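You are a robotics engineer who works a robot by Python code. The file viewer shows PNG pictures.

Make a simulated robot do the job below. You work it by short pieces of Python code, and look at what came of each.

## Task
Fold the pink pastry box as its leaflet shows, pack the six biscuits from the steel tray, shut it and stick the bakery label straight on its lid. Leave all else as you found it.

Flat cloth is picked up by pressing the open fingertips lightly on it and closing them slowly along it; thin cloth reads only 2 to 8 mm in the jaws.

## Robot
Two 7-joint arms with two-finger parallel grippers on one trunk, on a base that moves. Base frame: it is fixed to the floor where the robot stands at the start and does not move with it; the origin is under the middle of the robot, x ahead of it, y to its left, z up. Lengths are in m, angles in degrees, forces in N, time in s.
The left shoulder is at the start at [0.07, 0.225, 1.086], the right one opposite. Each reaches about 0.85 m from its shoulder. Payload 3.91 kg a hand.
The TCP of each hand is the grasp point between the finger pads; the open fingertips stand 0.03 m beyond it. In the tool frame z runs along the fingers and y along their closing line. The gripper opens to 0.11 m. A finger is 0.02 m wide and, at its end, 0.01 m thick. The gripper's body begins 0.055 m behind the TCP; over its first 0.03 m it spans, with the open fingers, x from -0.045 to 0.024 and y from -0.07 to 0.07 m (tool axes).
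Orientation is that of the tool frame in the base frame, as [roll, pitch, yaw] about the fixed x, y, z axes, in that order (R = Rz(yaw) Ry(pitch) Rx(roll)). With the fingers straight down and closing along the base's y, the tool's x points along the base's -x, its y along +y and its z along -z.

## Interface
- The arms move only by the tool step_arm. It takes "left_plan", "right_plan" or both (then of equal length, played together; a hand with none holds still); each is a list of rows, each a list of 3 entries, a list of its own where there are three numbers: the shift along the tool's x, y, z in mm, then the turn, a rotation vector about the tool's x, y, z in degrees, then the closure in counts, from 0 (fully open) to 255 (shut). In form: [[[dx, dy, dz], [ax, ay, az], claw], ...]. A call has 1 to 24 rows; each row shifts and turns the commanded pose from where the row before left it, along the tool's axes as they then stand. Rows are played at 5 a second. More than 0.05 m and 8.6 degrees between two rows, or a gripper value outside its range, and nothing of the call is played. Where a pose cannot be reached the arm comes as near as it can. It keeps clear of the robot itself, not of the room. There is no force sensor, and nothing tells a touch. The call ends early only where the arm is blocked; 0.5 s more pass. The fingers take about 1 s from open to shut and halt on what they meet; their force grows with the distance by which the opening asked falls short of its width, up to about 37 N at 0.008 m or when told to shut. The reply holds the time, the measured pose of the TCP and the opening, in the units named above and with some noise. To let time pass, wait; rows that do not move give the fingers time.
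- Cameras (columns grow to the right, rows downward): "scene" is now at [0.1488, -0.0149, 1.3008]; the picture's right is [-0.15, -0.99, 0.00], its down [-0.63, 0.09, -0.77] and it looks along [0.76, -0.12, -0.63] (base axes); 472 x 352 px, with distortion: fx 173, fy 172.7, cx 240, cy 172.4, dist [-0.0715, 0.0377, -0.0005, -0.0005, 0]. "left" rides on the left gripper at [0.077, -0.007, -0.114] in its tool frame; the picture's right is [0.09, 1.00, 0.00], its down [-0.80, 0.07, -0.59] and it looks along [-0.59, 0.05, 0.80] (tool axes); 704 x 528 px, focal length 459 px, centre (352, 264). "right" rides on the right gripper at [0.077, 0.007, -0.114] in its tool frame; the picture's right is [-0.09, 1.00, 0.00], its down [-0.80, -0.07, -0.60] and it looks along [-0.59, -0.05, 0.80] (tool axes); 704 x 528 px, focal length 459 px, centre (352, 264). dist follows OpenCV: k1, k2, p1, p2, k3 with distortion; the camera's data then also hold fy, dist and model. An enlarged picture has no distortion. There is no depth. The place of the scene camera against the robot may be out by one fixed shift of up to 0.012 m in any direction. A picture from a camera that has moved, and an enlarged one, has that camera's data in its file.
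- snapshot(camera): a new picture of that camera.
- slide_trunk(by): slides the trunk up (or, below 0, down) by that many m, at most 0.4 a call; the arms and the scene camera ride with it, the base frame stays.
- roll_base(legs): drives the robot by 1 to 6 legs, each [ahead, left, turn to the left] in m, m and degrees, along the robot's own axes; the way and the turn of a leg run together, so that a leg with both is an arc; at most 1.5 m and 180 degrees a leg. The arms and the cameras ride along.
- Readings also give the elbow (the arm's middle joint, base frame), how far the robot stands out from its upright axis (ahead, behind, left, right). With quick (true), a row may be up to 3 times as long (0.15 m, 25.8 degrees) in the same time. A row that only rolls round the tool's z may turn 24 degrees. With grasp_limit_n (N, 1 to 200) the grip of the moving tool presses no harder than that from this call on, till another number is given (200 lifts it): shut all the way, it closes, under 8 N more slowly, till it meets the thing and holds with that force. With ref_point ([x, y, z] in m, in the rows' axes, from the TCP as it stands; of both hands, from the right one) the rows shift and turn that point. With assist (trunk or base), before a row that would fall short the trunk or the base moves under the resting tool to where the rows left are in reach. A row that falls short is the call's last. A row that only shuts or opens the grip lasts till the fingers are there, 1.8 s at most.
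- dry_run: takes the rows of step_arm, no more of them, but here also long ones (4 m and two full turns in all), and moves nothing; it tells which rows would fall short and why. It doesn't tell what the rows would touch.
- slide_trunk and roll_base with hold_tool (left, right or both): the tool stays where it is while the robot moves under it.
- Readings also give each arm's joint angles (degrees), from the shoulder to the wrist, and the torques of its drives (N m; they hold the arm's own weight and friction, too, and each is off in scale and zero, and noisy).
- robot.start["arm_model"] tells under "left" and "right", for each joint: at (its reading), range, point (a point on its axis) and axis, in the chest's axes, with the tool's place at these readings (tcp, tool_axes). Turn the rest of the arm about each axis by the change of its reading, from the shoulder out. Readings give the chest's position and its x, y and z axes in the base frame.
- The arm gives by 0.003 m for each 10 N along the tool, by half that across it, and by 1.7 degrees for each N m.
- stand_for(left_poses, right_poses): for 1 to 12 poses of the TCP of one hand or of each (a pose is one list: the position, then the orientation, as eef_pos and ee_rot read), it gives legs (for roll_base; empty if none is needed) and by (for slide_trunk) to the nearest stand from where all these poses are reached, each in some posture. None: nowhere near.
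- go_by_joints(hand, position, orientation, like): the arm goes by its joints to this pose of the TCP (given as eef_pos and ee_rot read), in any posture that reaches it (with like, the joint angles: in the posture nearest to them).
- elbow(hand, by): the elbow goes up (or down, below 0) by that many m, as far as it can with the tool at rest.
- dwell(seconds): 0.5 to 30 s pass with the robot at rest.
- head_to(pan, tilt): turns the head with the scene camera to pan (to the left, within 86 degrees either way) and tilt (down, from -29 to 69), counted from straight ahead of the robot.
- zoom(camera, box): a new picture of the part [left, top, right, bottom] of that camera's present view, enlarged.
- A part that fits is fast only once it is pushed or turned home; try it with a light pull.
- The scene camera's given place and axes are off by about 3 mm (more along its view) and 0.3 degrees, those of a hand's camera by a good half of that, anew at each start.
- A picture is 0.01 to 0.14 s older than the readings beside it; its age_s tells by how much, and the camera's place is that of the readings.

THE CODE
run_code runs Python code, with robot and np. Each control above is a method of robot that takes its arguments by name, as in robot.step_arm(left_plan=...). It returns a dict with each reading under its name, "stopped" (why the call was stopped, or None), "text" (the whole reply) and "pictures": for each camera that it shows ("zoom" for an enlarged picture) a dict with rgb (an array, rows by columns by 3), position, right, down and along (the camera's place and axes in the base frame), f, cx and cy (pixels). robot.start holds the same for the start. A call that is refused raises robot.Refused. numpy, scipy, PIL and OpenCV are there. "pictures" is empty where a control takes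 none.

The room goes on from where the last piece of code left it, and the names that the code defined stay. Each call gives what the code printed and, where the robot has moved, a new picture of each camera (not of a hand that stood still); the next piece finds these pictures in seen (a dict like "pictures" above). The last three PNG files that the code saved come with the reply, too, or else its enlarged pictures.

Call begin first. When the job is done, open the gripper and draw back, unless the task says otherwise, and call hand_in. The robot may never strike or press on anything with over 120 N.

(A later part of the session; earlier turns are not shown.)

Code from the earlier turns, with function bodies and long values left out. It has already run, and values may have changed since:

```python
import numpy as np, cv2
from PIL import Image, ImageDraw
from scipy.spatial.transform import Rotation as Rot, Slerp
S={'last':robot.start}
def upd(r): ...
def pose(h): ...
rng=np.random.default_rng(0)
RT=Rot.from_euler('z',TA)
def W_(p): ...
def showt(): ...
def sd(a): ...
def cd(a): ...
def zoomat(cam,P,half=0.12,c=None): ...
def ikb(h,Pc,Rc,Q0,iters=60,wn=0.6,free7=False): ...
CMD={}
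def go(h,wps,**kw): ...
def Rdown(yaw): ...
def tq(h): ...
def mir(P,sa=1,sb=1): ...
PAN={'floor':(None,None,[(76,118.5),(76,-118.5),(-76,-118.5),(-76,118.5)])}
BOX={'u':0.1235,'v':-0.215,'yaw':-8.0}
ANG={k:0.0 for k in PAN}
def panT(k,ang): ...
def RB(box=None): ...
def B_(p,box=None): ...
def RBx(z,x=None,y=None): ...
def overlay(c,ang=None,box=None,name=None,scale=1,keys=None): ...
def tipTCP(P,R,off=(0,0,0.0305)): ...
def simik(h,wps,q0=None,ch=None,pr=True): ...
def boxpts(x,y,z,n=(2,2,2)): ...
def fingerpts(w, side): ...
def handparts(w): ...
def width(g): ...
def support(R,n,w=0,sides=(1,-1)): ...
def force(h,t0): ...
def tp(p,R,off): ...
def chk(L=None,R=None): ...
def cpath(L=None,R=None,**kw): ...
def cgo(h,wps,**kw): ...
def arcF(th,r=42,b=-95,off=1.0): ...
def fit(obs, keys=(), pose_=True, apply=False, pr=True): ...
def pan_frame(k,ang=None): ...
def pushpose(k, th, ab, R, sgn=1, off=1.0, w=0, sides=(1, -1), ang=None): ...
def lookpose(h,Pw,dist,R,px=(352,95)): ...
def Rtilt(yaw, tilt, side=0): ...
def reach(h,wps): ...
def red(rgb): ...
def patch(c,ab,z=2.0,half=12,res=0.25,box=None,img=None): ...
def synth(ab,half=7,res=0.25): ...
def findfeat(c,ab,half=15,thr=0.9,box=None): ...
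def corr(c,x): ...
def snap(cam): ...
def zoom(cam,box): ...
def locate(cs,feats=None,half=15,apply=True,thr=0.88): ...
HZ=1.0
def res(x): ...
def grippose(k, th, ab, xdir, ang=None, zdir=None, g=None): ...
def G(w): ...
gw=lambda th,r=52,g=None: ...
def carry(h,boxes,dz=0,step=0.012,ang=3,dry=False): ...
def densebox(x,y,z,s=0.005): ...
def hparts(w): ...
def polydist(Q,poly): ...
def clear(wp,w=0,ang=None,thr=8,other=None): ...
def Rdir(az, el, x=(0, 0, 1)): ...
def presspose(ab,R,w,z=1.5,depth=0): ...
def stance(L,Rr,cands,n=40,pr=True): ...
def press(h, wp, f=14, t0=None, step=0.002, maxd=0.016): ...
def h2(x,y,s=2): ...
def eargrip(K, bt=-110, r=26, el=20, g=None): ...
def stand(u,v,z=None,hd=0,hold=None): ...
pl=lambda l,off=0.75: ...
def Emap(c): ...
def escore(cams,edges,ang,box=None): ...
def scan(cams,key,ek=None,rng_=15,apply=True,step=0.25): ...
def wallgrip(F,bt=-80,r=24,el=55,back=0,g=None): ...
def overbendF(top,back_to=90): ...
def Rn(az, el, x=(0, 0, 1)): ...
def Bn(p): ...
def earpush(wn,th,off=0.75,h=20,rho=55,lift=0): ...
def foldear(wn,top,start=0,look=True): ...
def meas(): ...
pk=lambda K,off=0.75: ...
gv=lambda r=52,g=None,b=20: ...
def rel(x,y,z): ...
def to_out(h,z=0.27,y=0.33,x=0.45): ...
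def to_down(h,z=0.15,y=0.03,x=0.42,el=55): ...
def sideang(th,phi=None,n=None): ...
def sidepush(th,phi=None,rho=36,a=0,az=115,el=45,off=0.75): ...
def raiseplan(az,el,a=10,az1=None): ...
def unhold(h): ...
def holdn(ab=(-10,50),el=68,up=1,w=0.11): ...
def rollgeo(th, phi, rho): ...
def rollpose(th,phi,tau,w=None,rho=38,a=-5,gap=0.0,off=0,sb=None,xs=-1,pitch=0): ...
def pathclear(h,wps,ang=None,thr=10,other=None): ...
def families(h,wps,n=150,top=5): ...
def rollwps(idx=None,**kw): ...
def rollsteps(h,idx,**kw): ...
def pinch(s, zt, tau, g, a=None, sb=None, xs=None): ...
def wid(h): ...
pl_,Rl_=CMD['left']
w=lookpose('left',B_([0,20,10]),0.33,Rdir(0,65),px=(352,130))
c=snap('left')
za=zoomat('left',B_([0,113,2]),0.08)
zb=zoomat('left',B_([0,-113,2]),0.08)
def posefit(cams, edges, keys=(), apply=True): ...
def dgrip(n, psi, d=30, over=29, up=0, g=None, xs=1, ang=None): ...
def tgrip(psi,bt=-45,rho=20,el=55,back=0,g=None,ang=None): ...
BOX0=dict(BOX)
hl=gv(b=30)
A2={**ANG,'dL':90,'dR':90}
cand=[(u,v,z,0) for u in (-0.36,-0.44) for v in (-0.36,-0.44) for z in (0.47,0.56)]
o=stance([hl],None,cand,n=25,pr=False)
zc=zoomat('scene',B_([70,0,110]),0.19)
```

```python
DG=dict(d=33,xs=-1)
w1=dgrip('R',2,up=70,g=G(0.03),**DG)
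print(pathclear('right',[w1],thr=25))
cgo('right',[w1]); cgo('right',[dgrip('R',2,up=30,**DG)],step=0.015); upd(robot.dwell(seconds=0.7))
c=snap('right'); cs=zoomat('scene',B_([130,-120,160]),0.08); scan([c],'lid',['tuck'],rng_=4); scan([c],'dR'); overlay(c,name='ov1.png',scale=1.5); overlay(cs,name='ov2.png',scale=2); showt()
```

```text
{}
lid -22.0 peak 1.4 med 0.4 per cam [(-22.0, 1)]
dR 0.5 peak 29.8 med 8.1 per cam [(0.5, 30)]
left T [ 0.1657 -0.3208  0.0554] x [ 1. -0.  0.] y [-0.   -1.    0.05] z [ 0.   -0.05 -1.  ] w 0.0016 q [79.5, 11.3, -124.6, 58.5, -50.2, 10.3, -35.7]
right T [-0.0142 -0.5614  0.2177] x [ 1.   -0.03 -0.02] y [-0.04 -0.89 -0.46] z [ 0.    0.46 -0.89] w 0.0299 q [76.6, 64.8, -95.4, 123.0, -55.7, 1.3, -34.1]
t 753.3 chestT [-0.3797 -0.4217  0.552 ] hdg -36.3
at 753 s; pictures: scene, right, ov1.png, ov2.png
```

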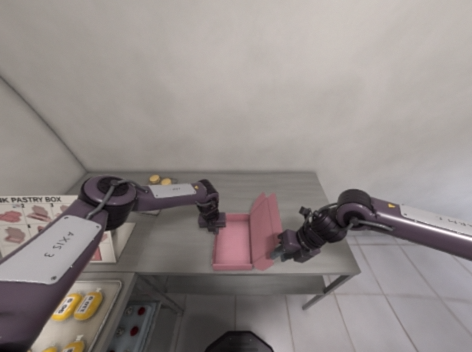

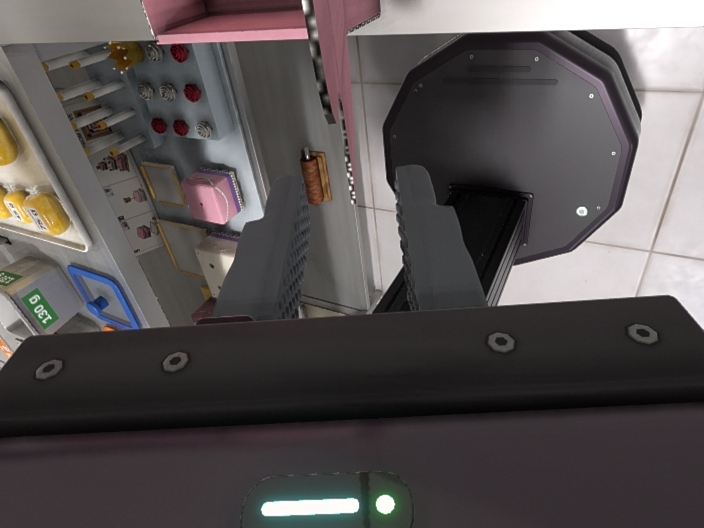

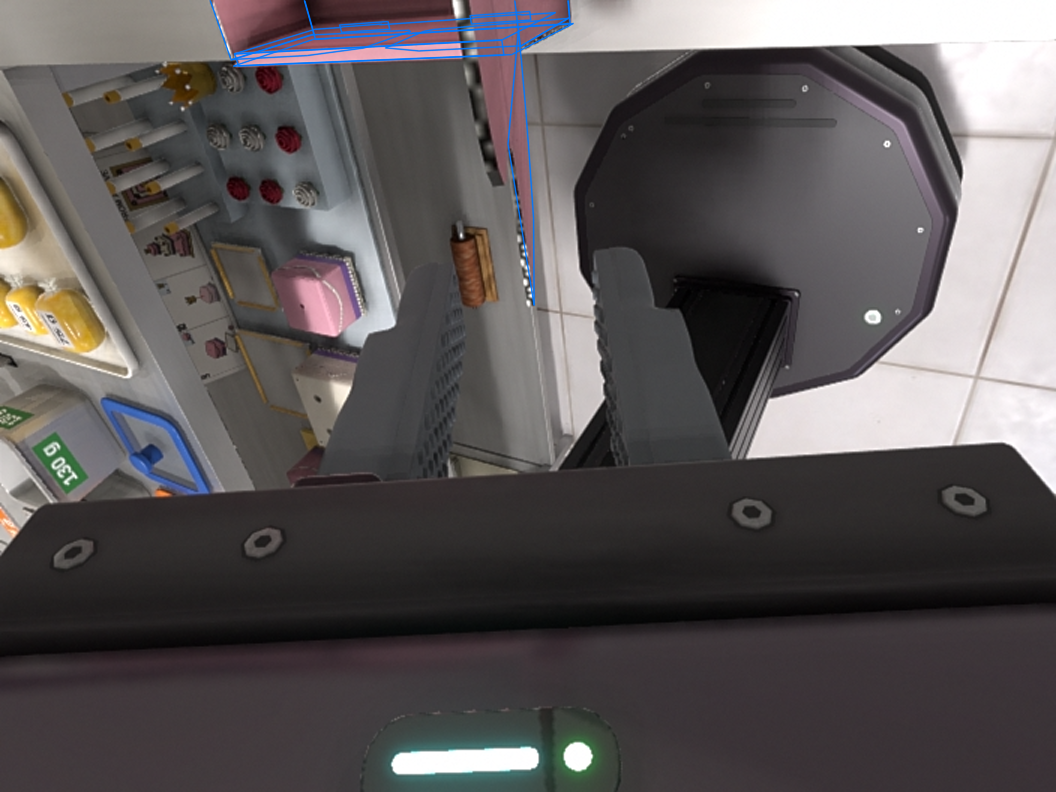

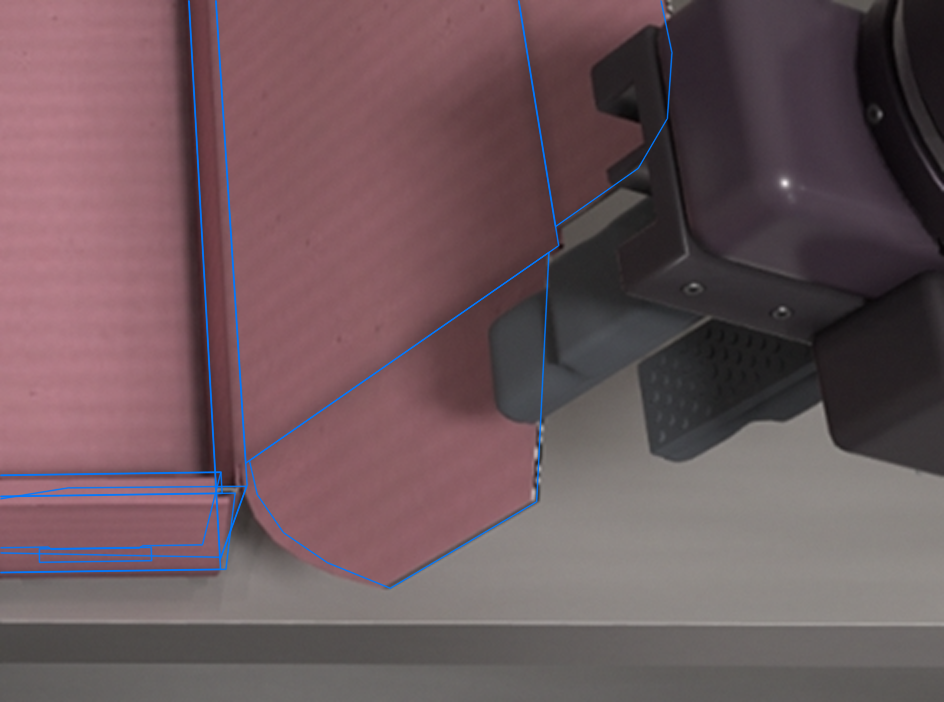

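```python
for s,n in ((1,'L'),(-1,'R')):
    PAN['d'+n]=('lid',((0,110.5*s),(s,0)),mir([(135,110.5),(137,118),(143,128),(153,137),(170,147.5),(197,159.5),(259,159.5),(277,110.5)],1,s))
ANG['lid']=-22.3
cgo('right',[dgrip('R',1,**DG)],step=0.008); tR=tq('right'); tL=tq('left')
r=go('right',[(None,None,255)],grasp_limit_n=16); print(wid('right'))
for ps in ((15,30),(45,60),(75,90)):
    cgo('right',[dgrip('R',p,**DG) for p in ps],ang=5,step=0.01); print(ps,wid('right'),'R',force('right',tR),'L',force('left',tL),(RB().inv().apply(pose('right')[0]-CMD['right'][0])*1000).round(1))
cs=zoomat('scene',B_([100,-80,130]),0.13); overlay(cs,{**ANG,'dR':90},name='ov2.png',scale=2);
```

```text
0.8
(15, 30) 0.8 R [-1.2 -0.2  2.8] L [-0.7 -0.7  1.3] [-0.6 -1.1  0.8]
(45, 60) 0.8 R [-0.4  1.5 -0.5] L [ 2.  -2.1 -2.6] [0.7 0.5 0.9]
(75, 90) 0.8 R [ 0.1  2.4 -1.2] L [ 1.1 -1.7 -0. ] [ 0.7 -0.3  1.6]
at 762 s; pictures: scene, right, ov2.png
```

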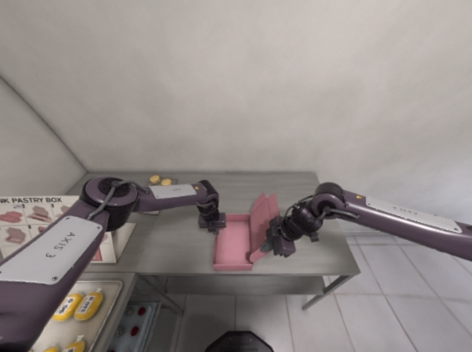

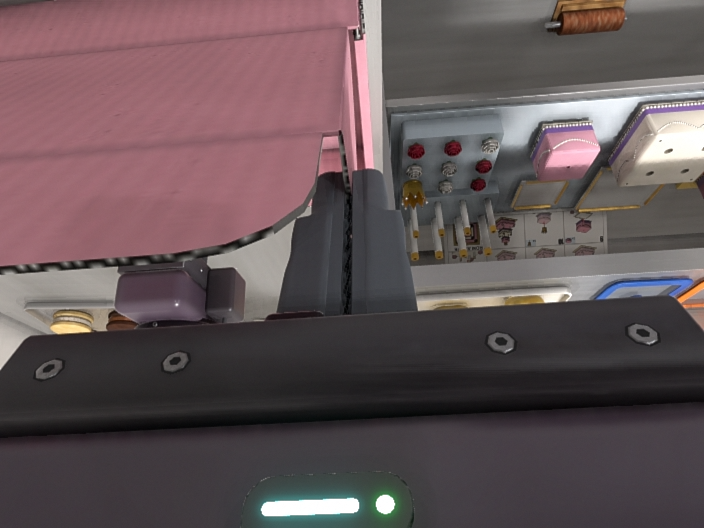

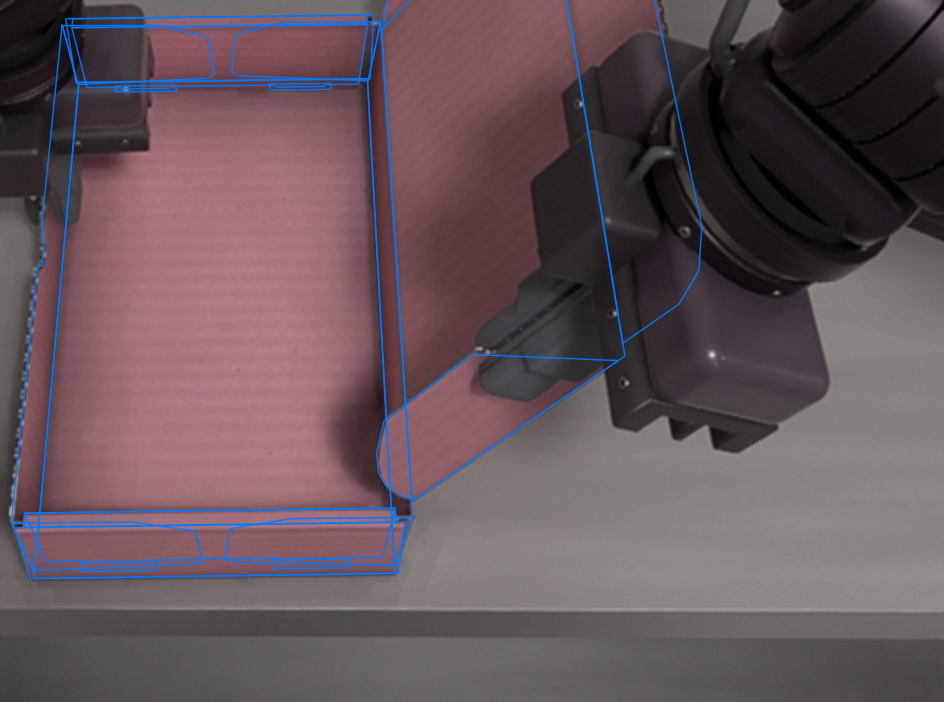

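```python
def dfinish(n,top,start=90):
    cgo('right',[dgrip(n,p,**DG) for p in np.linspace(start,top,4)[1:]],ang=4,step=0.01); upd(robot.dwell(seconds=0.5)); print(wid('right'),'R',force('right',tR),'L',force('left',tL))
    c=snap('right'); overlay(c,{**ANG,'d'+n:top},name='ov1.png',scale=1.3)
    go('right',[dgrip(n,p,**DG) for p in np.linspace(top,90,4)[1:]],ang=5,step=0.01)
    go('right',[(None,None,G(0.02))]); ANG['d'+n]=90
    cgo('right',[dgrip(n,90,up=35,**DG),dgrip(n,90,up=60,g=G(0.05),**DG)],step=0.012); upd(robot.dwell(seconds=0.7))
    c=snap('right'); scan([c],'d'+n); overlay(c,name='ov2.png',scale=1.5); return c
c=dfinish('R',135)
```

```text
0.8 R [ 0.7  1.1 -1.8] L [ 0.8 -1.9 -1.2]
dR 91.2 peak 32.7 med 20.3 per cam [(91.2, 33)]
at 771 s; pictures: scene, right, ov1.png, ov2.png
```

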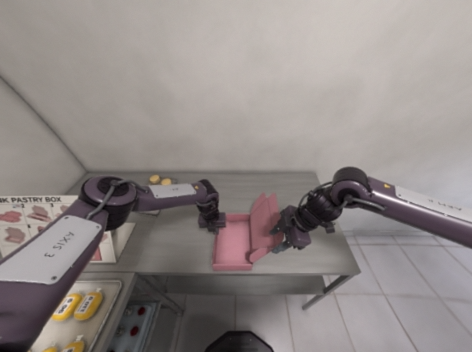

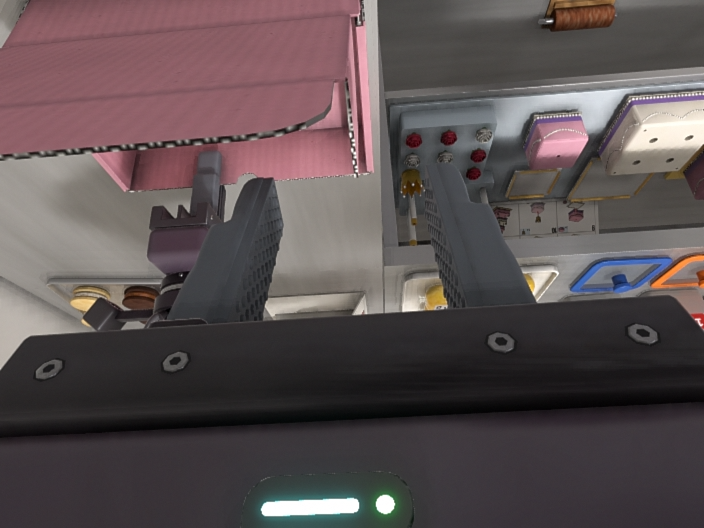

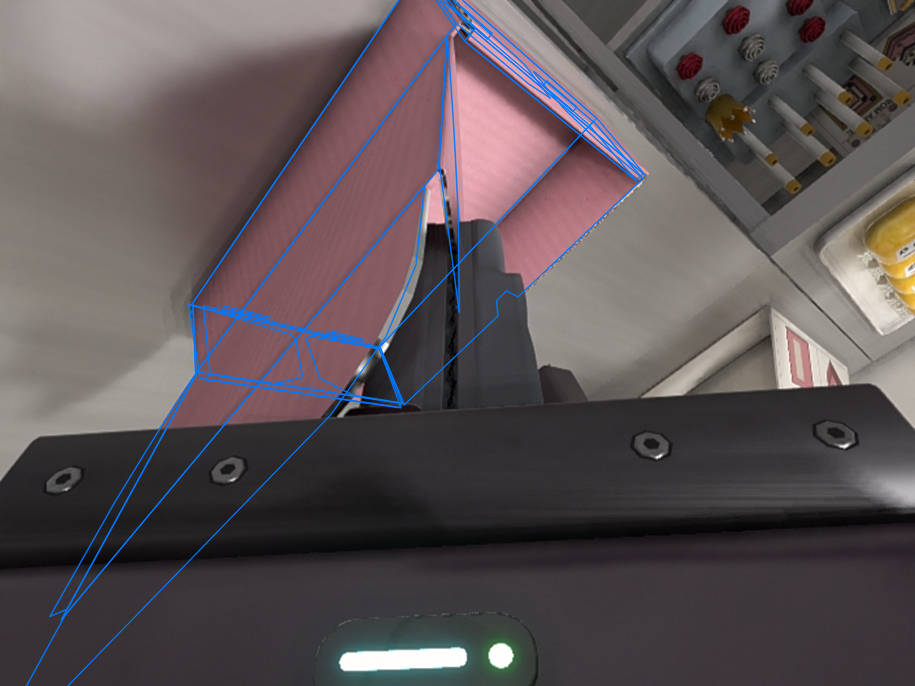

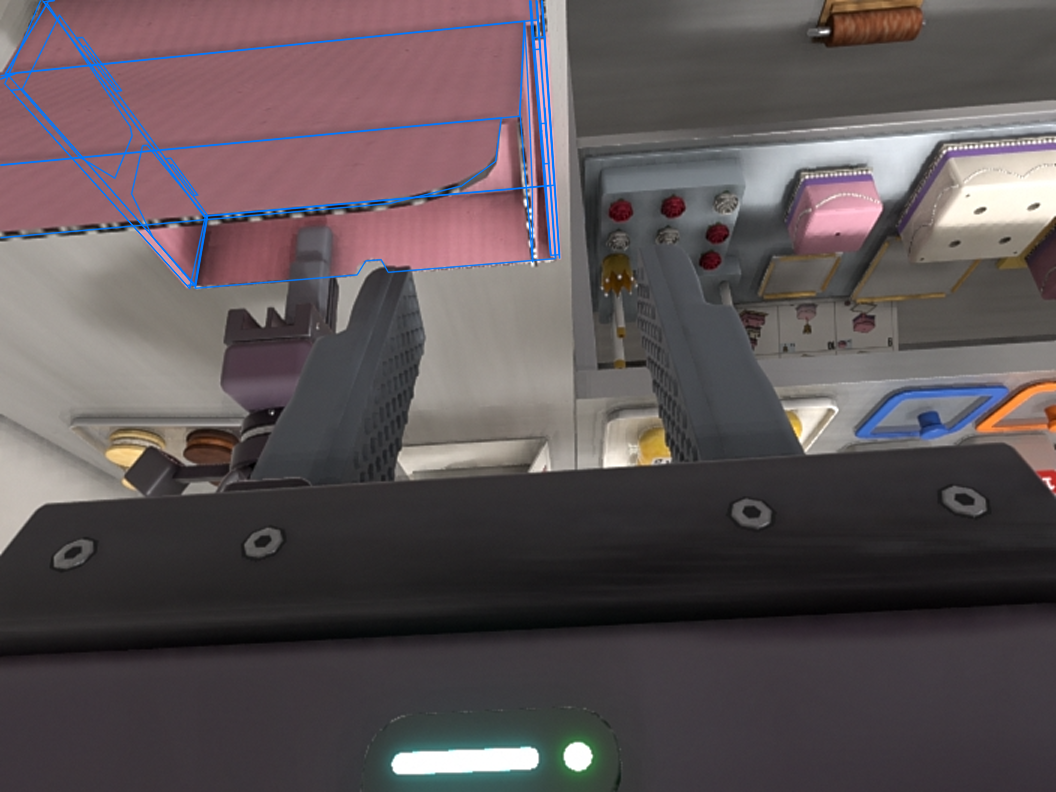

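```python
wps=[dgrip('R',90,up=105,g=G(0.03),**DG),dgrip('L',60,up=105,**DG),dgrip('L',0,up=75,**DG)]
print(pathclear('right',wps,thr=20,other=(CMD['left'],0)))
cgo('right',wps); cgo('right',[dgrip('L',0,up=30,**DG)],step=0.015); upd(robot.dwell(seconds=0.7))
c=snap('right'); scan([c],'dL'); overlay(c,name='ov1.png',scale=1.5); showt()
print(go('right',[dgrip('L',p,**DG) for p in (0,45,90,135)],dry=True)['text'])
```

```text
{'hands': 182.0}
dL 1.8 peak 34.4 med 6.9 per cam [(1.8, 34)]
left T [ 0.1657 -0.3203  0.0553] x [ 1. -0. -0.] y [-0.   -1.    0.05] z [-0.   -0.05 -1.  ] w 0.0016 q [80.1, 11.4, -124.8, 59.1, -50.4, 10.7, -35.2]
right T [ 0.2726 -0.5625  0.2171] x [-1.    0.   -0.01] y [-0.    0.89  0.46] z [ 0.    0.46 -0.89] w 0.031 q [85.2, 14.8, -104.4, 33.6, -65.7, 35.4, 114.3]
t 778.0 chestT [-0.3774 -0.421   0.5492] hdg -36.3
every row is in reach
at 778 s; pictures: scene, right, ov1.png
```

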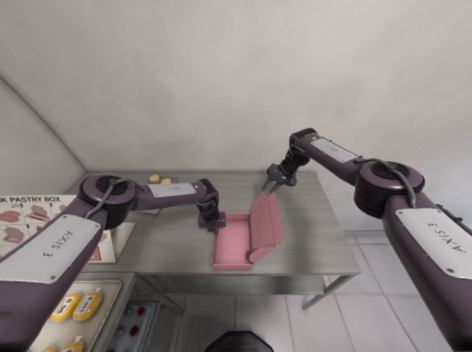

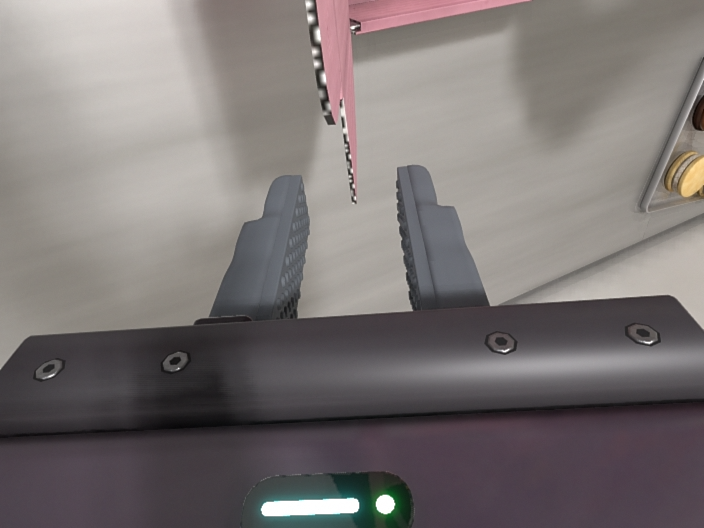

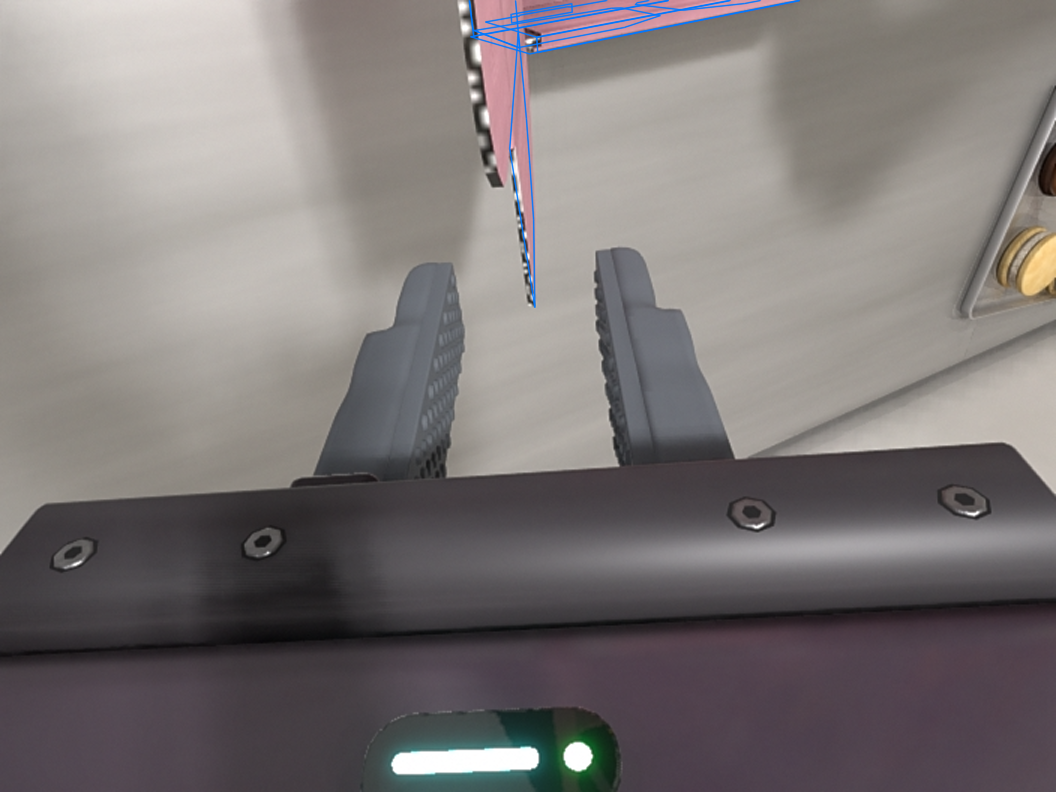

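```python
import inspect
print(BOX,ANG,DG)
showt()
```

```text
{'u': 0.13, 'v': -0.4, 'yaw': -90} {'floor': 0.0, 'F': 86.75, 'K': 85, 'lid': -22.3, 'tuck': 0.0, 'eFL': 90, 'eKL': 90, 'sL': 90, 'rL': 90, 'iL': 90, 'dL': 1.75, 'eFR': 90, 'eKR': 90, 'sR': 90, 'rR': 90, 'iR': 90, 'dR': 91.25} {'d': 33, 'xs': -1}
left T [ 0.1657 -0.3203  0.0553] x [ 1. -0. -0.] y [-0.   -1.    0.05] z [-0.   -0.05 -1.  ] w 0.0016 q [80.1, 11.4, -124.8, 59.1, -50.4, 10.7, -35.2]
right T [ 0.2726 -0.5625  0.2171] x [-1.    0.   -0.01] y [-0.    0.89  0.46] z [ 0.    0.46 -0.89] w 0.031 q [85.2, 14.8, -104.4, 33.6, -65.7, 35.4, 114.3]
t 778.0 chestT [-0.3774 -0.421   0.5492] hdg -36.3
at 778 s; pictures: none, as the robot has not moved
```

```python
cgo('right',[dgrip('L',1,**DG)],step=0.008); tR=tq('right'); tL=tq('left'); go('right',[(None,None,255)],grasp_limit_n=16); print(wid('right'),force('right',tR))
cgo('right',[dgrip('L',p,**DG) for p in (15,30,45,60,75,90)],ang=5,step=0.01); print(wid('right'),'R',force('right',tR),'L',force('left',tL))
c=snap('right'); overlay(c,{**ANG,'dL':90},name='ov1.png',scale=1.3)
```

```text
0.8 [-1.4 -0.8  1.5]
0.8 R [-5.2 -3.3  4.1] L [-2.5 -0.2  2.6]
at 787 s; pictures: scene, right, ov1.png
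```

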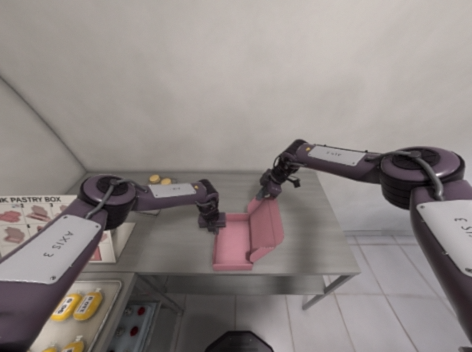

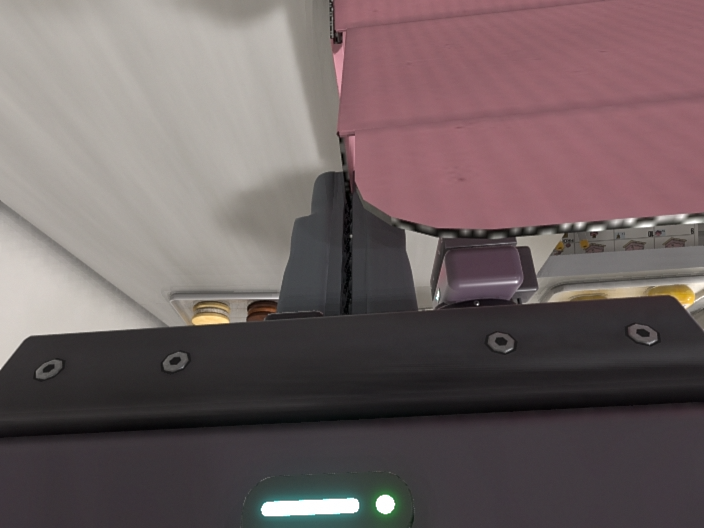

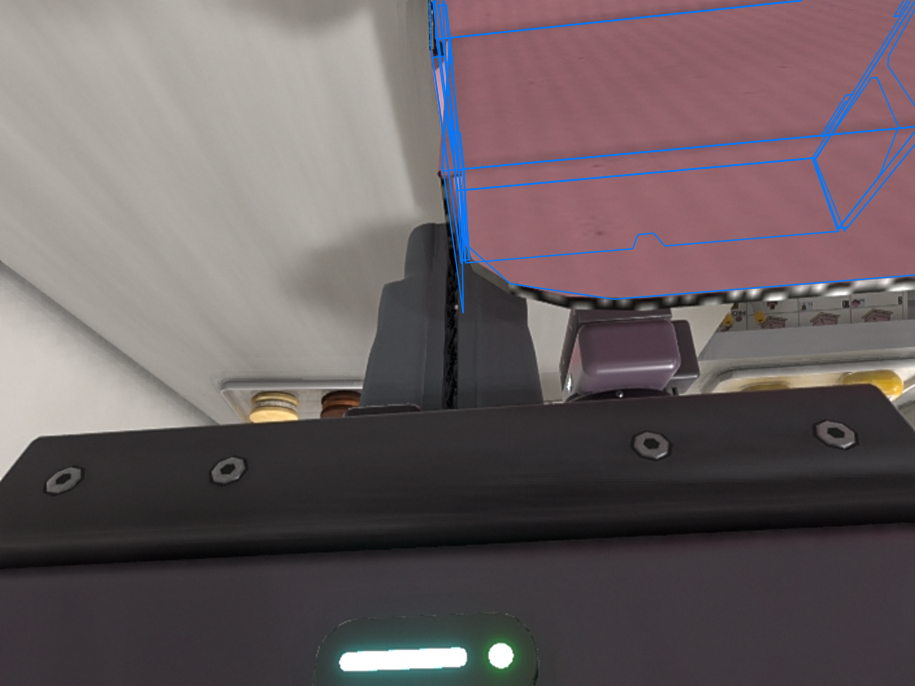

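```python
c=dfinish('L',135)
```

```text
0.8 R [-2.4 -3.   3.9] L [-1.2 -0.2  2. ]
dL 93.0 peak 33.6 med 11.4 per cam [(93.0, 34)]
at 796 s; pictures: scene, right, ov1.png, ov2.png
```

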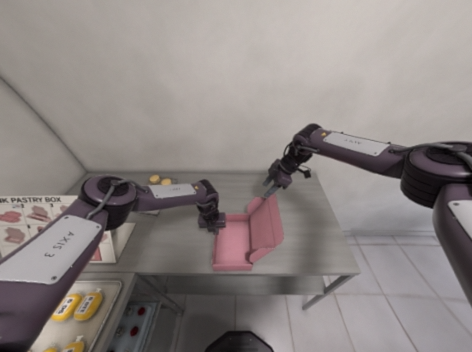

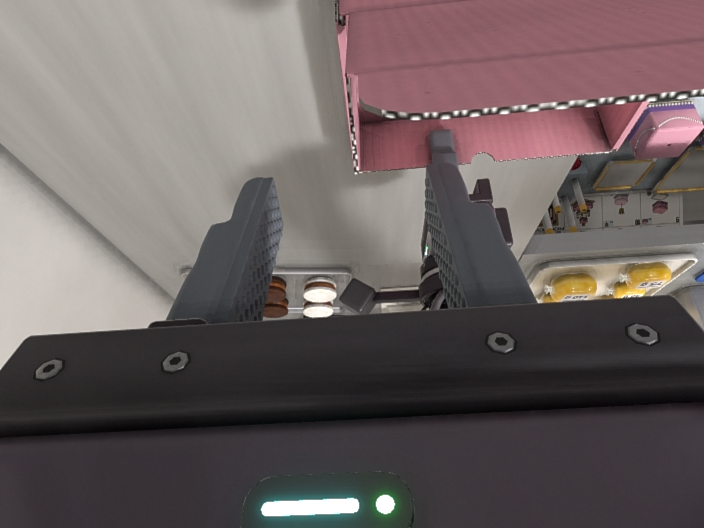

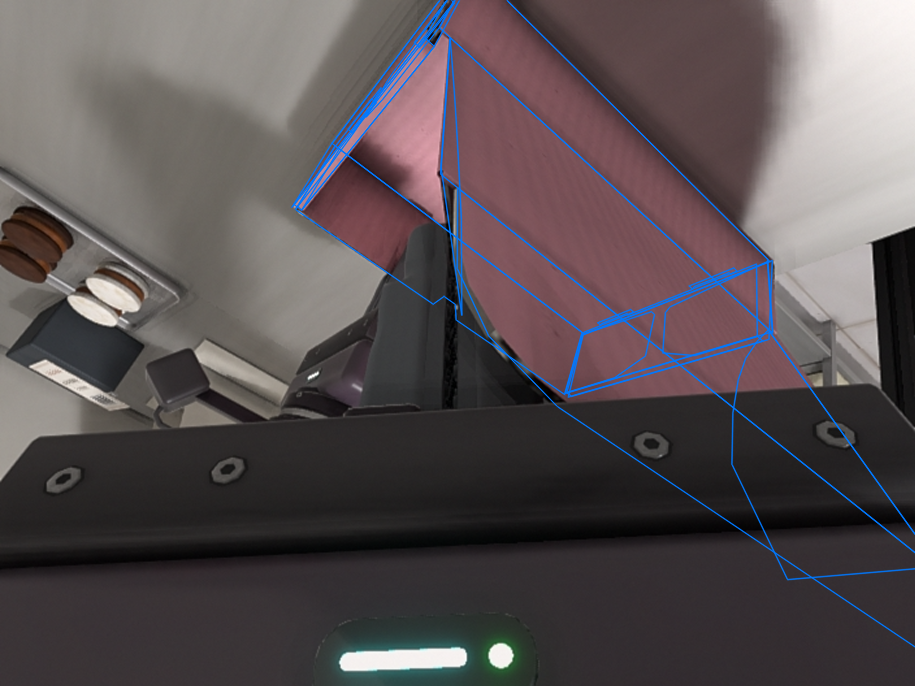

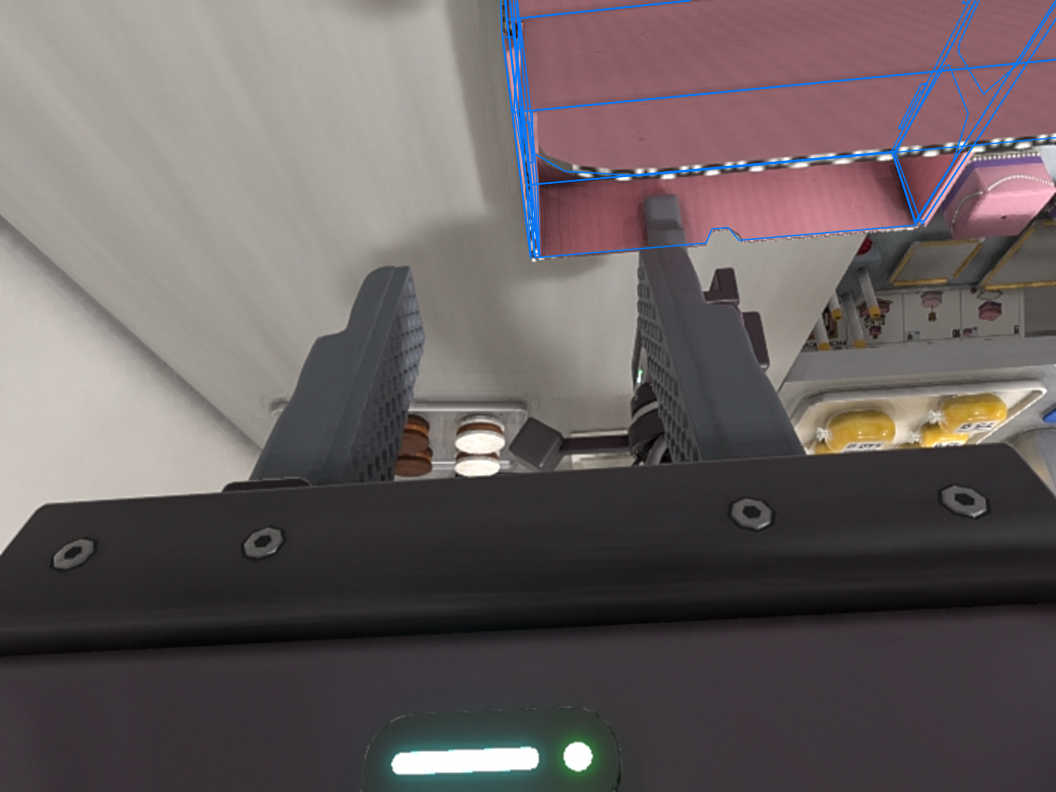

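```python
ANG['dL']=93
cgo('right',[dgrip('L',90,up=105,**DG)],step=0.02)
print(PAN.keys(), HZ)
```

```text
dict_keys(['floor', 'F', 'K', 'lid', 'tuck', 'eFL', 'eKL', 'sL', 'rL', 'iL', 'dL', 'eFR', 'eKR', 'sR', 'rR', 'iR', 'dR']) 1.0
at 798 s; pictures: scene, right
```

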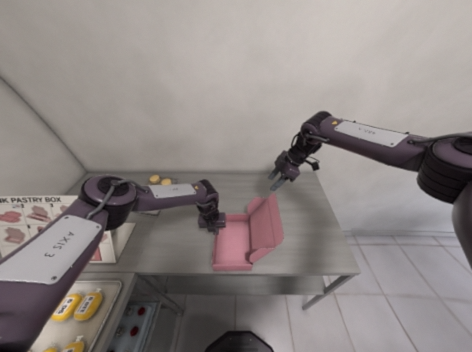

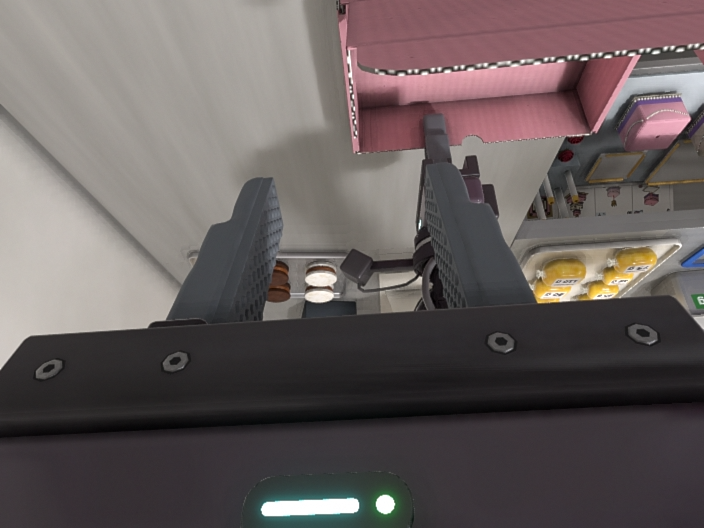

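```python
print(PAN['tuck'][2]); print(PAN['dL'][2]); print(PAN['lid'][2])
def tg(psi,lid,bt=-20,rho=22,el=0,xs=1,back=0,g=None):
    A={**ANG,'tuck':psi,'lid':lid}; Rm,t=panT('tuck',A)
    z=np.array([-cd(el),sd(el),0]); x=xs*np.array([sd(el),cd(el),0])
    R=RBx(Rm@z,x=Rm@x)
    return (tipTCP(B_(Rm@np.array([281+rho,bt,HZ])+t),R,(0,0,0.0305+back/1000)),R,g)
oth=(CMD['left'],0.0016)
for xs in (-1,1):
  for el in (0,20,40,-20):
    for lid1 in (-22,-40,-52):
        wps=[tg(0,-22.3,el=el,xs=xs,back=50)]+[tg(p,-22.3+(lid1+22.3)*p/93,el=el,xs=xs) for p in (0,23,46,70,93)]
        o=stance(None,wps,[(-0.378,-0.421,0.55,0)],n=30,pr=False)[0]
        print(xs,el,lid1,o[2],o[3][0],clear(wps[-1],0.002,{**ANG,'tuck':93,'lid':lid1},other=oth))
showt()
```

```text
[(281, 106), (314, 106), (327, 100), (333, 87), (333, -87), (327, -100), (314, -106), (281, -106)]
[(135, 110.5), (137, 118), (143, 128), (153, 137), (170, 147.5), (197, 159.5), (259, 159.5), (277, 110.5)]
[(133, 110.5), (281, 110.5), (281, -110.5), (133, -110.5)]
-1 0 -22 [-9.0] [  16.  -23.   18.  108.    2. -115.  -13.] {'f+:tuck': 0.2, 'f-:tuck': 0.2, 'hands': 1.0}
-1 0 -40 [-3.0] [ 89.  56. -95.  99. -65.  18. 136.] {'f+:tuck': 0.2, 'f-:tuck': 0.2, 'hands': 6.0}
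-1 0 -52 [0.0] [ 89.  56. -94.  99. -66.  18. 136.] {'f+:tuck': 0.2, 'f-:tuck': 0.2, 'hands': 58.0}
-1 20 -22 [-9.0] [   5.   -9.   -0.  122.   47. -113.  -37.] {'f+:tuck': 0.2, 'f-:tuck': 0.2, 'hands': 28.0}
-1 20 -40 [-3.0] [ 49.  67. -53. 120. -62. -10. 137.] {'f+:tuck': 0.2, 'f-:tuck': 0.2, 'hands': 65.0}
-1 20 -52 [2.0] [   5.   -9.   -0.  122.   47. -113.  -37.] {'f+:tuck': 0.2, 'f-:tuck': 0.3, 'hands': 105.0}
-1 40 -22 [-5.0] [ 47.  79. -74. 135. -24. -32. 126.] {'f+:tuck': 0.2, 'f-:tuck': 0.2, 'hands': 77.0}
-1 40 -40 [5.0] [-10.  40.  -1. 133. -56. -42. 105.] {'f+:tuck': 0.2, 'f-:tuck': 0.2, 'hands': 107.0}
-1 40 -52 [11.0] [-10.  40.  -1. 133. -56. -42. 105.] {'f+:tuck': 0.2, 'f-:tuck': 0.3, 'hands': 132.0}
-1 -20 -22 [-9.0] [  74.   -5.    2.    2.   75. -115.  -79.] {'f+:tuck': 0.2, 'f-:tuck': 0.2, 'hands': 2.0}
-1 -20 -40 [-8.0] [ 101.   32. -120.   70.  -71.   50.  123.] {'f+:tuck': 0.2, 'f-:tuck': 0.2, 'hands': 2.0}
-1 -20 -52 [-3.0] [ 101.   32. -120.   70.  -71.   50.  123.] {'f+:tuck': 0.2, 'f-:tuck': 0.2, 'hands': 53.0}
1 0 -22 [-9.0] [  20.  -23.   18.  103.  -16. -115. -172.] {'f+:tuck': 0.2, 'f-:tuck': 0.2, 'hands': 1.0}
1 0 -40 [-3.0] [  93.   56. -100.  100.  -63.   20.  -43.] {'f+:tuck': 0.2, 'f-:tuck': 0.2, 'hands': 7.0}
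1 0 -52 [2.0] [  93.   56. -100.  100.  -63.   20.  -43.] {'f+:tuck': 0.2, 'f-:tuck': 0.2, 'hands': 58.0}
1 20 -22 [-9.0] [   6.   -6.   -3.  121.   53. -114.  140.] {'f+:tuck': 0.2, 'f-:tuck': 0.2, 'hands': 2.0}
1 20 -40 [0.0] [ 74.  70. -84. 121. -52.  -6. -39.] {'f+:tuck': 0.2, 'f-:tuck': 0.2, 'hands': 42.0}
1 20 -52 [4.0] [  98.   69. -111.  122.  -44.   -4.  -36.] {'f+:tuck': 0.3, 'f-:tuck': 0.2, 'hands': 93.0}
1 40 -22 [-5.0] [ -2. -23.  -2. 131.  84. -92. 100.] {'body:dR': 7.0, 'f+:tuck': 0.2, 'f-:tuck': 0.2, 'hands': 28.0}
1 40 -40 [5.0] [ 10.  72. -33. 134. -32. -34. -59.] {'body:dR': 7.0, 'f+:tuck': 0.2, 'f-:tuck': 0.2, 'hands': 77.0}
1 40 -52 [10.0] [ -6.  55. -10. 134. -45. -38. -68.] {'body:dR': 7.0, 'f+:tuck': 0.3, 'f-:tuck': 0.2, 'hands': 118.0}
1 -20 -22 [-12.0] [  36.  -15.   18.   70.    1. -115.  172.] {'f+:tuck': 0.2, 'f-:tuck': 0.2, 'hands': 1.0}
1 -20 -40 [-8.0] [ 102.   32. -121.   70.  -69.   51.  -56.] {'f+:tuck': 0.2, 'f-:tuck': 0.2, 'hands': 3.0}
1 -20 -52 [-3.0] [ 102.   32. -121.   70.  -69.   51.  -56.] {'f+:tuck': 0.2, 'f-:tuck': 0.2, 'hands': 53.0}
left T [ 0.1661 -0.3197  0.0548] x [ 1. -0. -0.] y [-0.   -1.    0.05] z [-0.   -0.05 -1.  ] w 0.0016 q [79.6, 11.3, -125.0, 58.5, -49.9, 10.8, -35.5]
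right T [ 0.2386 -0.5671  0.2977] x [ 0.   -0.89 -0.46] y [-1. -0.  0.] z [-0.    0.46 -0.89] w 0.0501 q [100.7, 28.4, -115.1, 63.4, -56.6, 38.6, 43.8]
t 797.5 chestT [-0.3799 -0.4212  0.5535] hdg -36.3
at 798 s; pictures: none, as the robot has not moved
```

```python
def cont(h,wps,st,q0):
    u,v,z,hd=st; c=W_([u,v,z]); C=(RT*Rot.from_euler('z',hd,degrees=True)).as_matrix(); Q=np.array(q0,float).reshape(-1,7).copy(); mm=np.full(len(Q),99.); tr=[]
    for i,w in enumerate(wps):
        Q,e,mg,pts=ikb(h,C.T@(w[0]-c),C.T@w[1].as_matrix(),Q,iters=45 if i==0 else 22); mm=np.minimum(mm,np.where(e<1.5e-3,mg,-1-e*100)); tr.append(Q.copy())
    j=np.argmax(mm); return round(float(mm[j])),tr[0][j].round(0),tr[-1][j].round(0)
res=[]
qR=S['last']['right_joint angles']; qL=S['last']['left_joint angles']
for st in [(u,v,z,0) for u in (-0.38,-0.46) for v in (-0.42,-0.34,-0.26) for z in (0.55,0.65)]:
    mL=cont('left',[CMD['left']],st,qL)[0]
    for xs,el in ((-1,0),(-1,20),(-1,40),(1,0),(1,20),(1,40)):
        lid1=-45
        wps=[tg(0,-22.3,el=el,xs=xs,back=50)]+[tg(p,-22.3+(lid1+22.3)*p/93,el=el,xs=xs) for p in (0,31,62,93)]
        q0=list(qR); q0[6]=120 if xs<0 else -50
        m,a,b=cont('right',wps,st,q0); res.append((min(m,mL),st,xs,el,m,mL,a,b))
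for r in sorted(res,key=lambda r:-r[0])[:14]: print(*r)
```

```text
12 (-0.38, -0.34, 0.55, 0) -1 40 12 19 [ 57.  92. -85. 132. -19. -17. 121.] [ 36.  45. -68. 112. -45. -98.  89.]
12 (-0.38, -0.34, 0.55, 0) 1 40 12 19 [ 57.  92. -85. 132. -19. -17. -59.] [ 35.  45. -67. 112. -47. -98. -90.]
9 (-0.38, -0.42, 0.55, 0) -1 40 9 20 [ 53.  79. -79. 134. -23. -32. 127.] [  38.   33.  -74.  107.  -32. -106.   80.]
9 (-0.38, -0.42, 0.55, 0) 1 40 9 20 [ 57.  79. -84. 134. -23. -32. -53.] [  37.   32.  -72.  106.  -36. -106.  -98.]
8 (-0.38, -0.42, 0.65, 0) -1 40 20 8 [ 37.  71. -81. 122.  -3. -30. 108.] [ 47.  28. -99.  91. -11. -95.  79.]
8 (-0.38, -0.42, 0.65, 0) 1 40 20 8 [ 39.  71. -85. 122.  -2. -30. -72.] [ 46.  28. -95.  91. -24. -95. -91.]
2 (-0.38, -0.34, 0.55, 0) 1 20 2 19 [ 75.  81. -84. 117. -51.   3. -50.] [ 100.    4. -140.   96.  -82.  -16.   -5.]
1 (-0.38, -0.42, 0.55, 0) 1 20 1 20 [ 76.  70. -85. 121. -52.  -6. -39.] [  99.  -10. -139.   87.  -83.   -6.   -2.]
0 (-0.38, -0.42, 0.55, 0) -1 0 0 20 [ 89.  55. -95.  99. -65.  18. 136.] [  97.  -16. -145.   66.  -84.   20.  162.]
0 (-0.38, -0.42, 0.55, 0) 1 0 0 20 [  93.   55. -100.   99.  -63.   20.  -43.] [  97.  -16. -145.   66.  -84.   20.  -18.]
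0 (-0.38, -0.42, 0.65, 0) -1 0 0 8 [ 70.  52. -87.  90. -61.  10. 126.] [  76.  -19. -147.   42.  -84.   11.  155.]
0 (-0.38, -0.42, 0.65, 0) -1 20 0 8 [ 50.  65. -74. 112. -42. -13. 126.] [  78.   -9. -136.   67.  -84.  -21.  170.]
0 (-0.38, -0.42, 0.65, 0) 1 0 0 8 [ 75.  52. -93.  91. -58.  12. -52.] [  76.  -19. -147.   42.  -84.   11.  -25.]
0 (-0.38, -0.42, 0.65, 0) 1 20 0 8 [ 58.  66. -83. 112. -39. -12. -52.] [  78.   -9. -136.   67.  -84.  -21.  -10.]
at 798 s; pictures: none, as the robot has not moved
```

```python
def tplan(el,xs,lid1,bt=-20,top=93):
    pre=[tg(0,-22.3,bt=bt,el=el,xs=xs,back=75),tg(0,-22.3,bt=bt,el=el,xs=xs)]
    return pre,[tg(p,-22.3+(lid1+22.3)*p/top,bt=bt,el=el,xs=xs) for p in np.linspace(0,top,7)[1:]]
for el,xs,lid1,bt in ((40,-1,-45,-20),(40,-1,-52,-20),(30,-1,-52,-20),(40,1,-52,-20),(30,1,-52,-20),(45,-1,-45,10),(50,-1,-40,30),(30,-1,-52,10)):
    pre,w=tplan(el,xs,lid1,bt)
    up=(pre[0][0]+[0,0,0.03],pre[0][1],None)
    t=go('right',[up]+pre+w,dry=True)['text']
    print(el,xs,lid1,bt,clear(w[-1],0.002,{**ANG,'tuck':93,'lid':lid1},other=oth),'|',t[:330].replace('\n',' '))
```

```text
40 -1 -45 -20 {'f+:tuck': 0.2, 'f-:tuck': 0.2, 'hands': 117.0} | right hand would fall short: row 7, 8, 9 (row 7: joint 5, 7 at its end (1 is at the shoulder); short by 0.002 m and 3.0 degrees; another posture of the arm reaches the last pose; with assist the robot looks for a place from which the rows are in reach)
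40 -1 -52 -20 {'f+:tuck': 0.2, 'f-:tuck': 0.3, 'hands': 132.0} | every row is in reach
30 -1 -52 -20 {'f+:tuck': 0.2, 'f-:tuck': 0.2, 'hands': 122.0} | right hand would fall short: row 8, 9 (row 8: joint 5, 7 at its end (1 is at the shoulder); short by 0.003 m and 3.0 degrees; another posture of the arm reaches the last pose; with assist the robot looks for a place from which the rows are in reach)
40 1 -52 -20 {'body:dR': 7.0, 'f+:tuck': 0.3, 'f-:tuck': 0.2, 'hands': 118.0} | every row is in reach
30 1 -52 -20 {'f+:tuck': 0.2, 'f-:tuck': 0.2, 'hands': 101.0} | every row is in reach
45 -1 -45 10 {'f+:tuck': 0.3, 'f-:tuck': 0.2, 'hands': 108.0} | every row is in reach
50 -1 -40 30 {'body:tuck': 4.3, 'cam:dR': 6.8, 'f+:tuck': 0.2, 'f-:tuck': 0.2, 'hands': 95.0} | every row is in reach
30 -1 -52 10 {'f+:tuck': 0.2, 'f-:tuck': 0.2, 'hands': 112.0} | every row is in reach
at 798 s; pictures: scene
```

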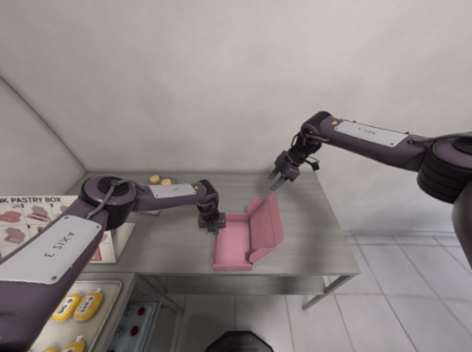

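```python
TG=dict(bt=10,el=45,xs=-1)
pre,w=tplan(45,-1,-45,10)
up=(pre[0][0]+[0,0,0.03],pre[0][1],G(0.04))
hov=tg(0,-22.3,back=50,g=G(0.035),**TG)
print(pathclear('right',[up,hov],thr=15,other=oth))
back=[tg(58,-26,**TG),tg(58,-26,back=70,**TG)]
print(go('right',[up,hov,pre[1]]+w+back,dry=True)['text'])
cgo('right',[up,hov],step=0.02); upd(robot.dwell(seconds=0.5))
c=snap('right'); s=snap('scene'); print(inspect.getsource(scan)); scan([c],'lid','tuck'); overlay(c,name='ov1.png',scale=1.4); showt()
```

```text
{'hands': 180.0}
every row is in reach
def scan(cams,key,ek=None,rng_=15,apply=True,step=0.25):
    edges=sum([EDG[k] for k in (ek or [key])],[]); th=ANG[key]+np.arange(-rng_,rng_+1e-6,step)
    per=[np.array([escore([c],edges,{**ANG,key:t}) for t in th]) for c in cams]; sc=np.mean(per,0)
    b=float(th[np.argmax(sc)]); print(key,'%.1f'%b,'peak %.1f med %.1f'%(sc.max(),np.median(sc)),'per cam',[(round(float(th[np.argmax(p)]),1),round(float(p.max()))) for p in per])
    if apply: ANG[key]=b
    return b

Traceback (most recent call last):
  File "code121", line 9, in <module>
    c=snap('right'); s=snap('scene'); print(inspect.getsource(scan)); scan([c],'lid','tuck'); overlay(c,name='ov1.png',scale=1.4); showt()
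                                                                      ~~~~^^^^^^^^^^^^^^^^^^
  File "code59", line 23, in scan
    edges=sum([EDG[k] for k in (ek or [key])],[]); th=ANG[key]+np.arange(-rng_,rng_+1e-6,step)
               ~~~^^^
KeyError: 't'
at 803 s; pictures: scene, right
```

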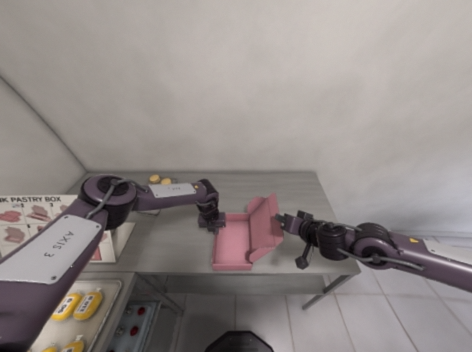

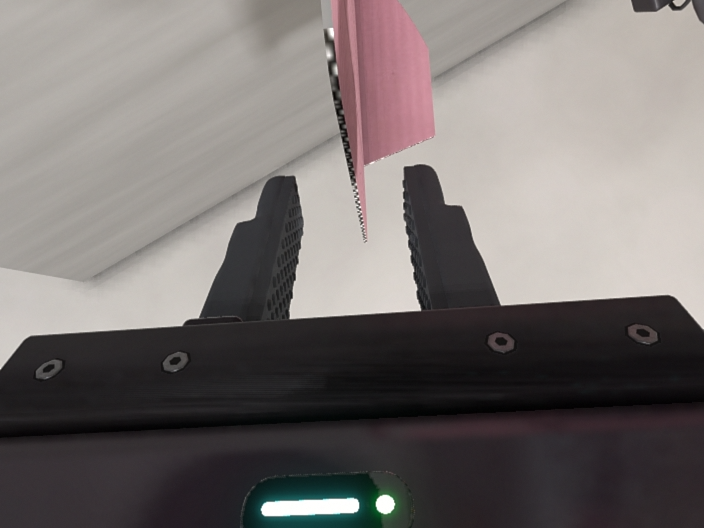

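```python
scan([c],'lid',['tuck']); overlay(c,name='ov1.png',scale=1.2)
L0=ANG['lid']
cgo('right',[tg(0,L0,**TG)],step=0.012); tR=tq('right'); tL=tq('left')
go('right',[(None,None,255)],grasp_limit_n=20); print(wid('right'),force('right',tR),force('left',tL)); showt()
```

```text
lid -22.8 peak 33.0 med 3.6 per cam [(-22.8, 33)]
1.6 [0.4 0.1 0.5] [-0.   0.4  0.8]
left T [ 0.1655 -0.3198  0.0547] x [ 1.   -0.01 -0.  ] y [-0.01 -1.    0.05] z [-0.   -0.05 -1.  ] w 0.0016 q [79.8, 11.3, -125.0, 58.5, -50.2, 11.0, -35.6]
right T [ 0.1176 -0.5726  0.2276] x [-0.71  0.34 -0.62] y [0.   0.88 0.47] z [ 0.71  0.33 -0.62] w 0.0016 q [70.1, 65.6, -103.8, 121.7, -7.9, -34.8, 123.2]
t 806.6 chestT [-0.3797 -0.4207  0.5506] hdg -36.3
at 807 s; pictures: scene, right, ov1.png
```

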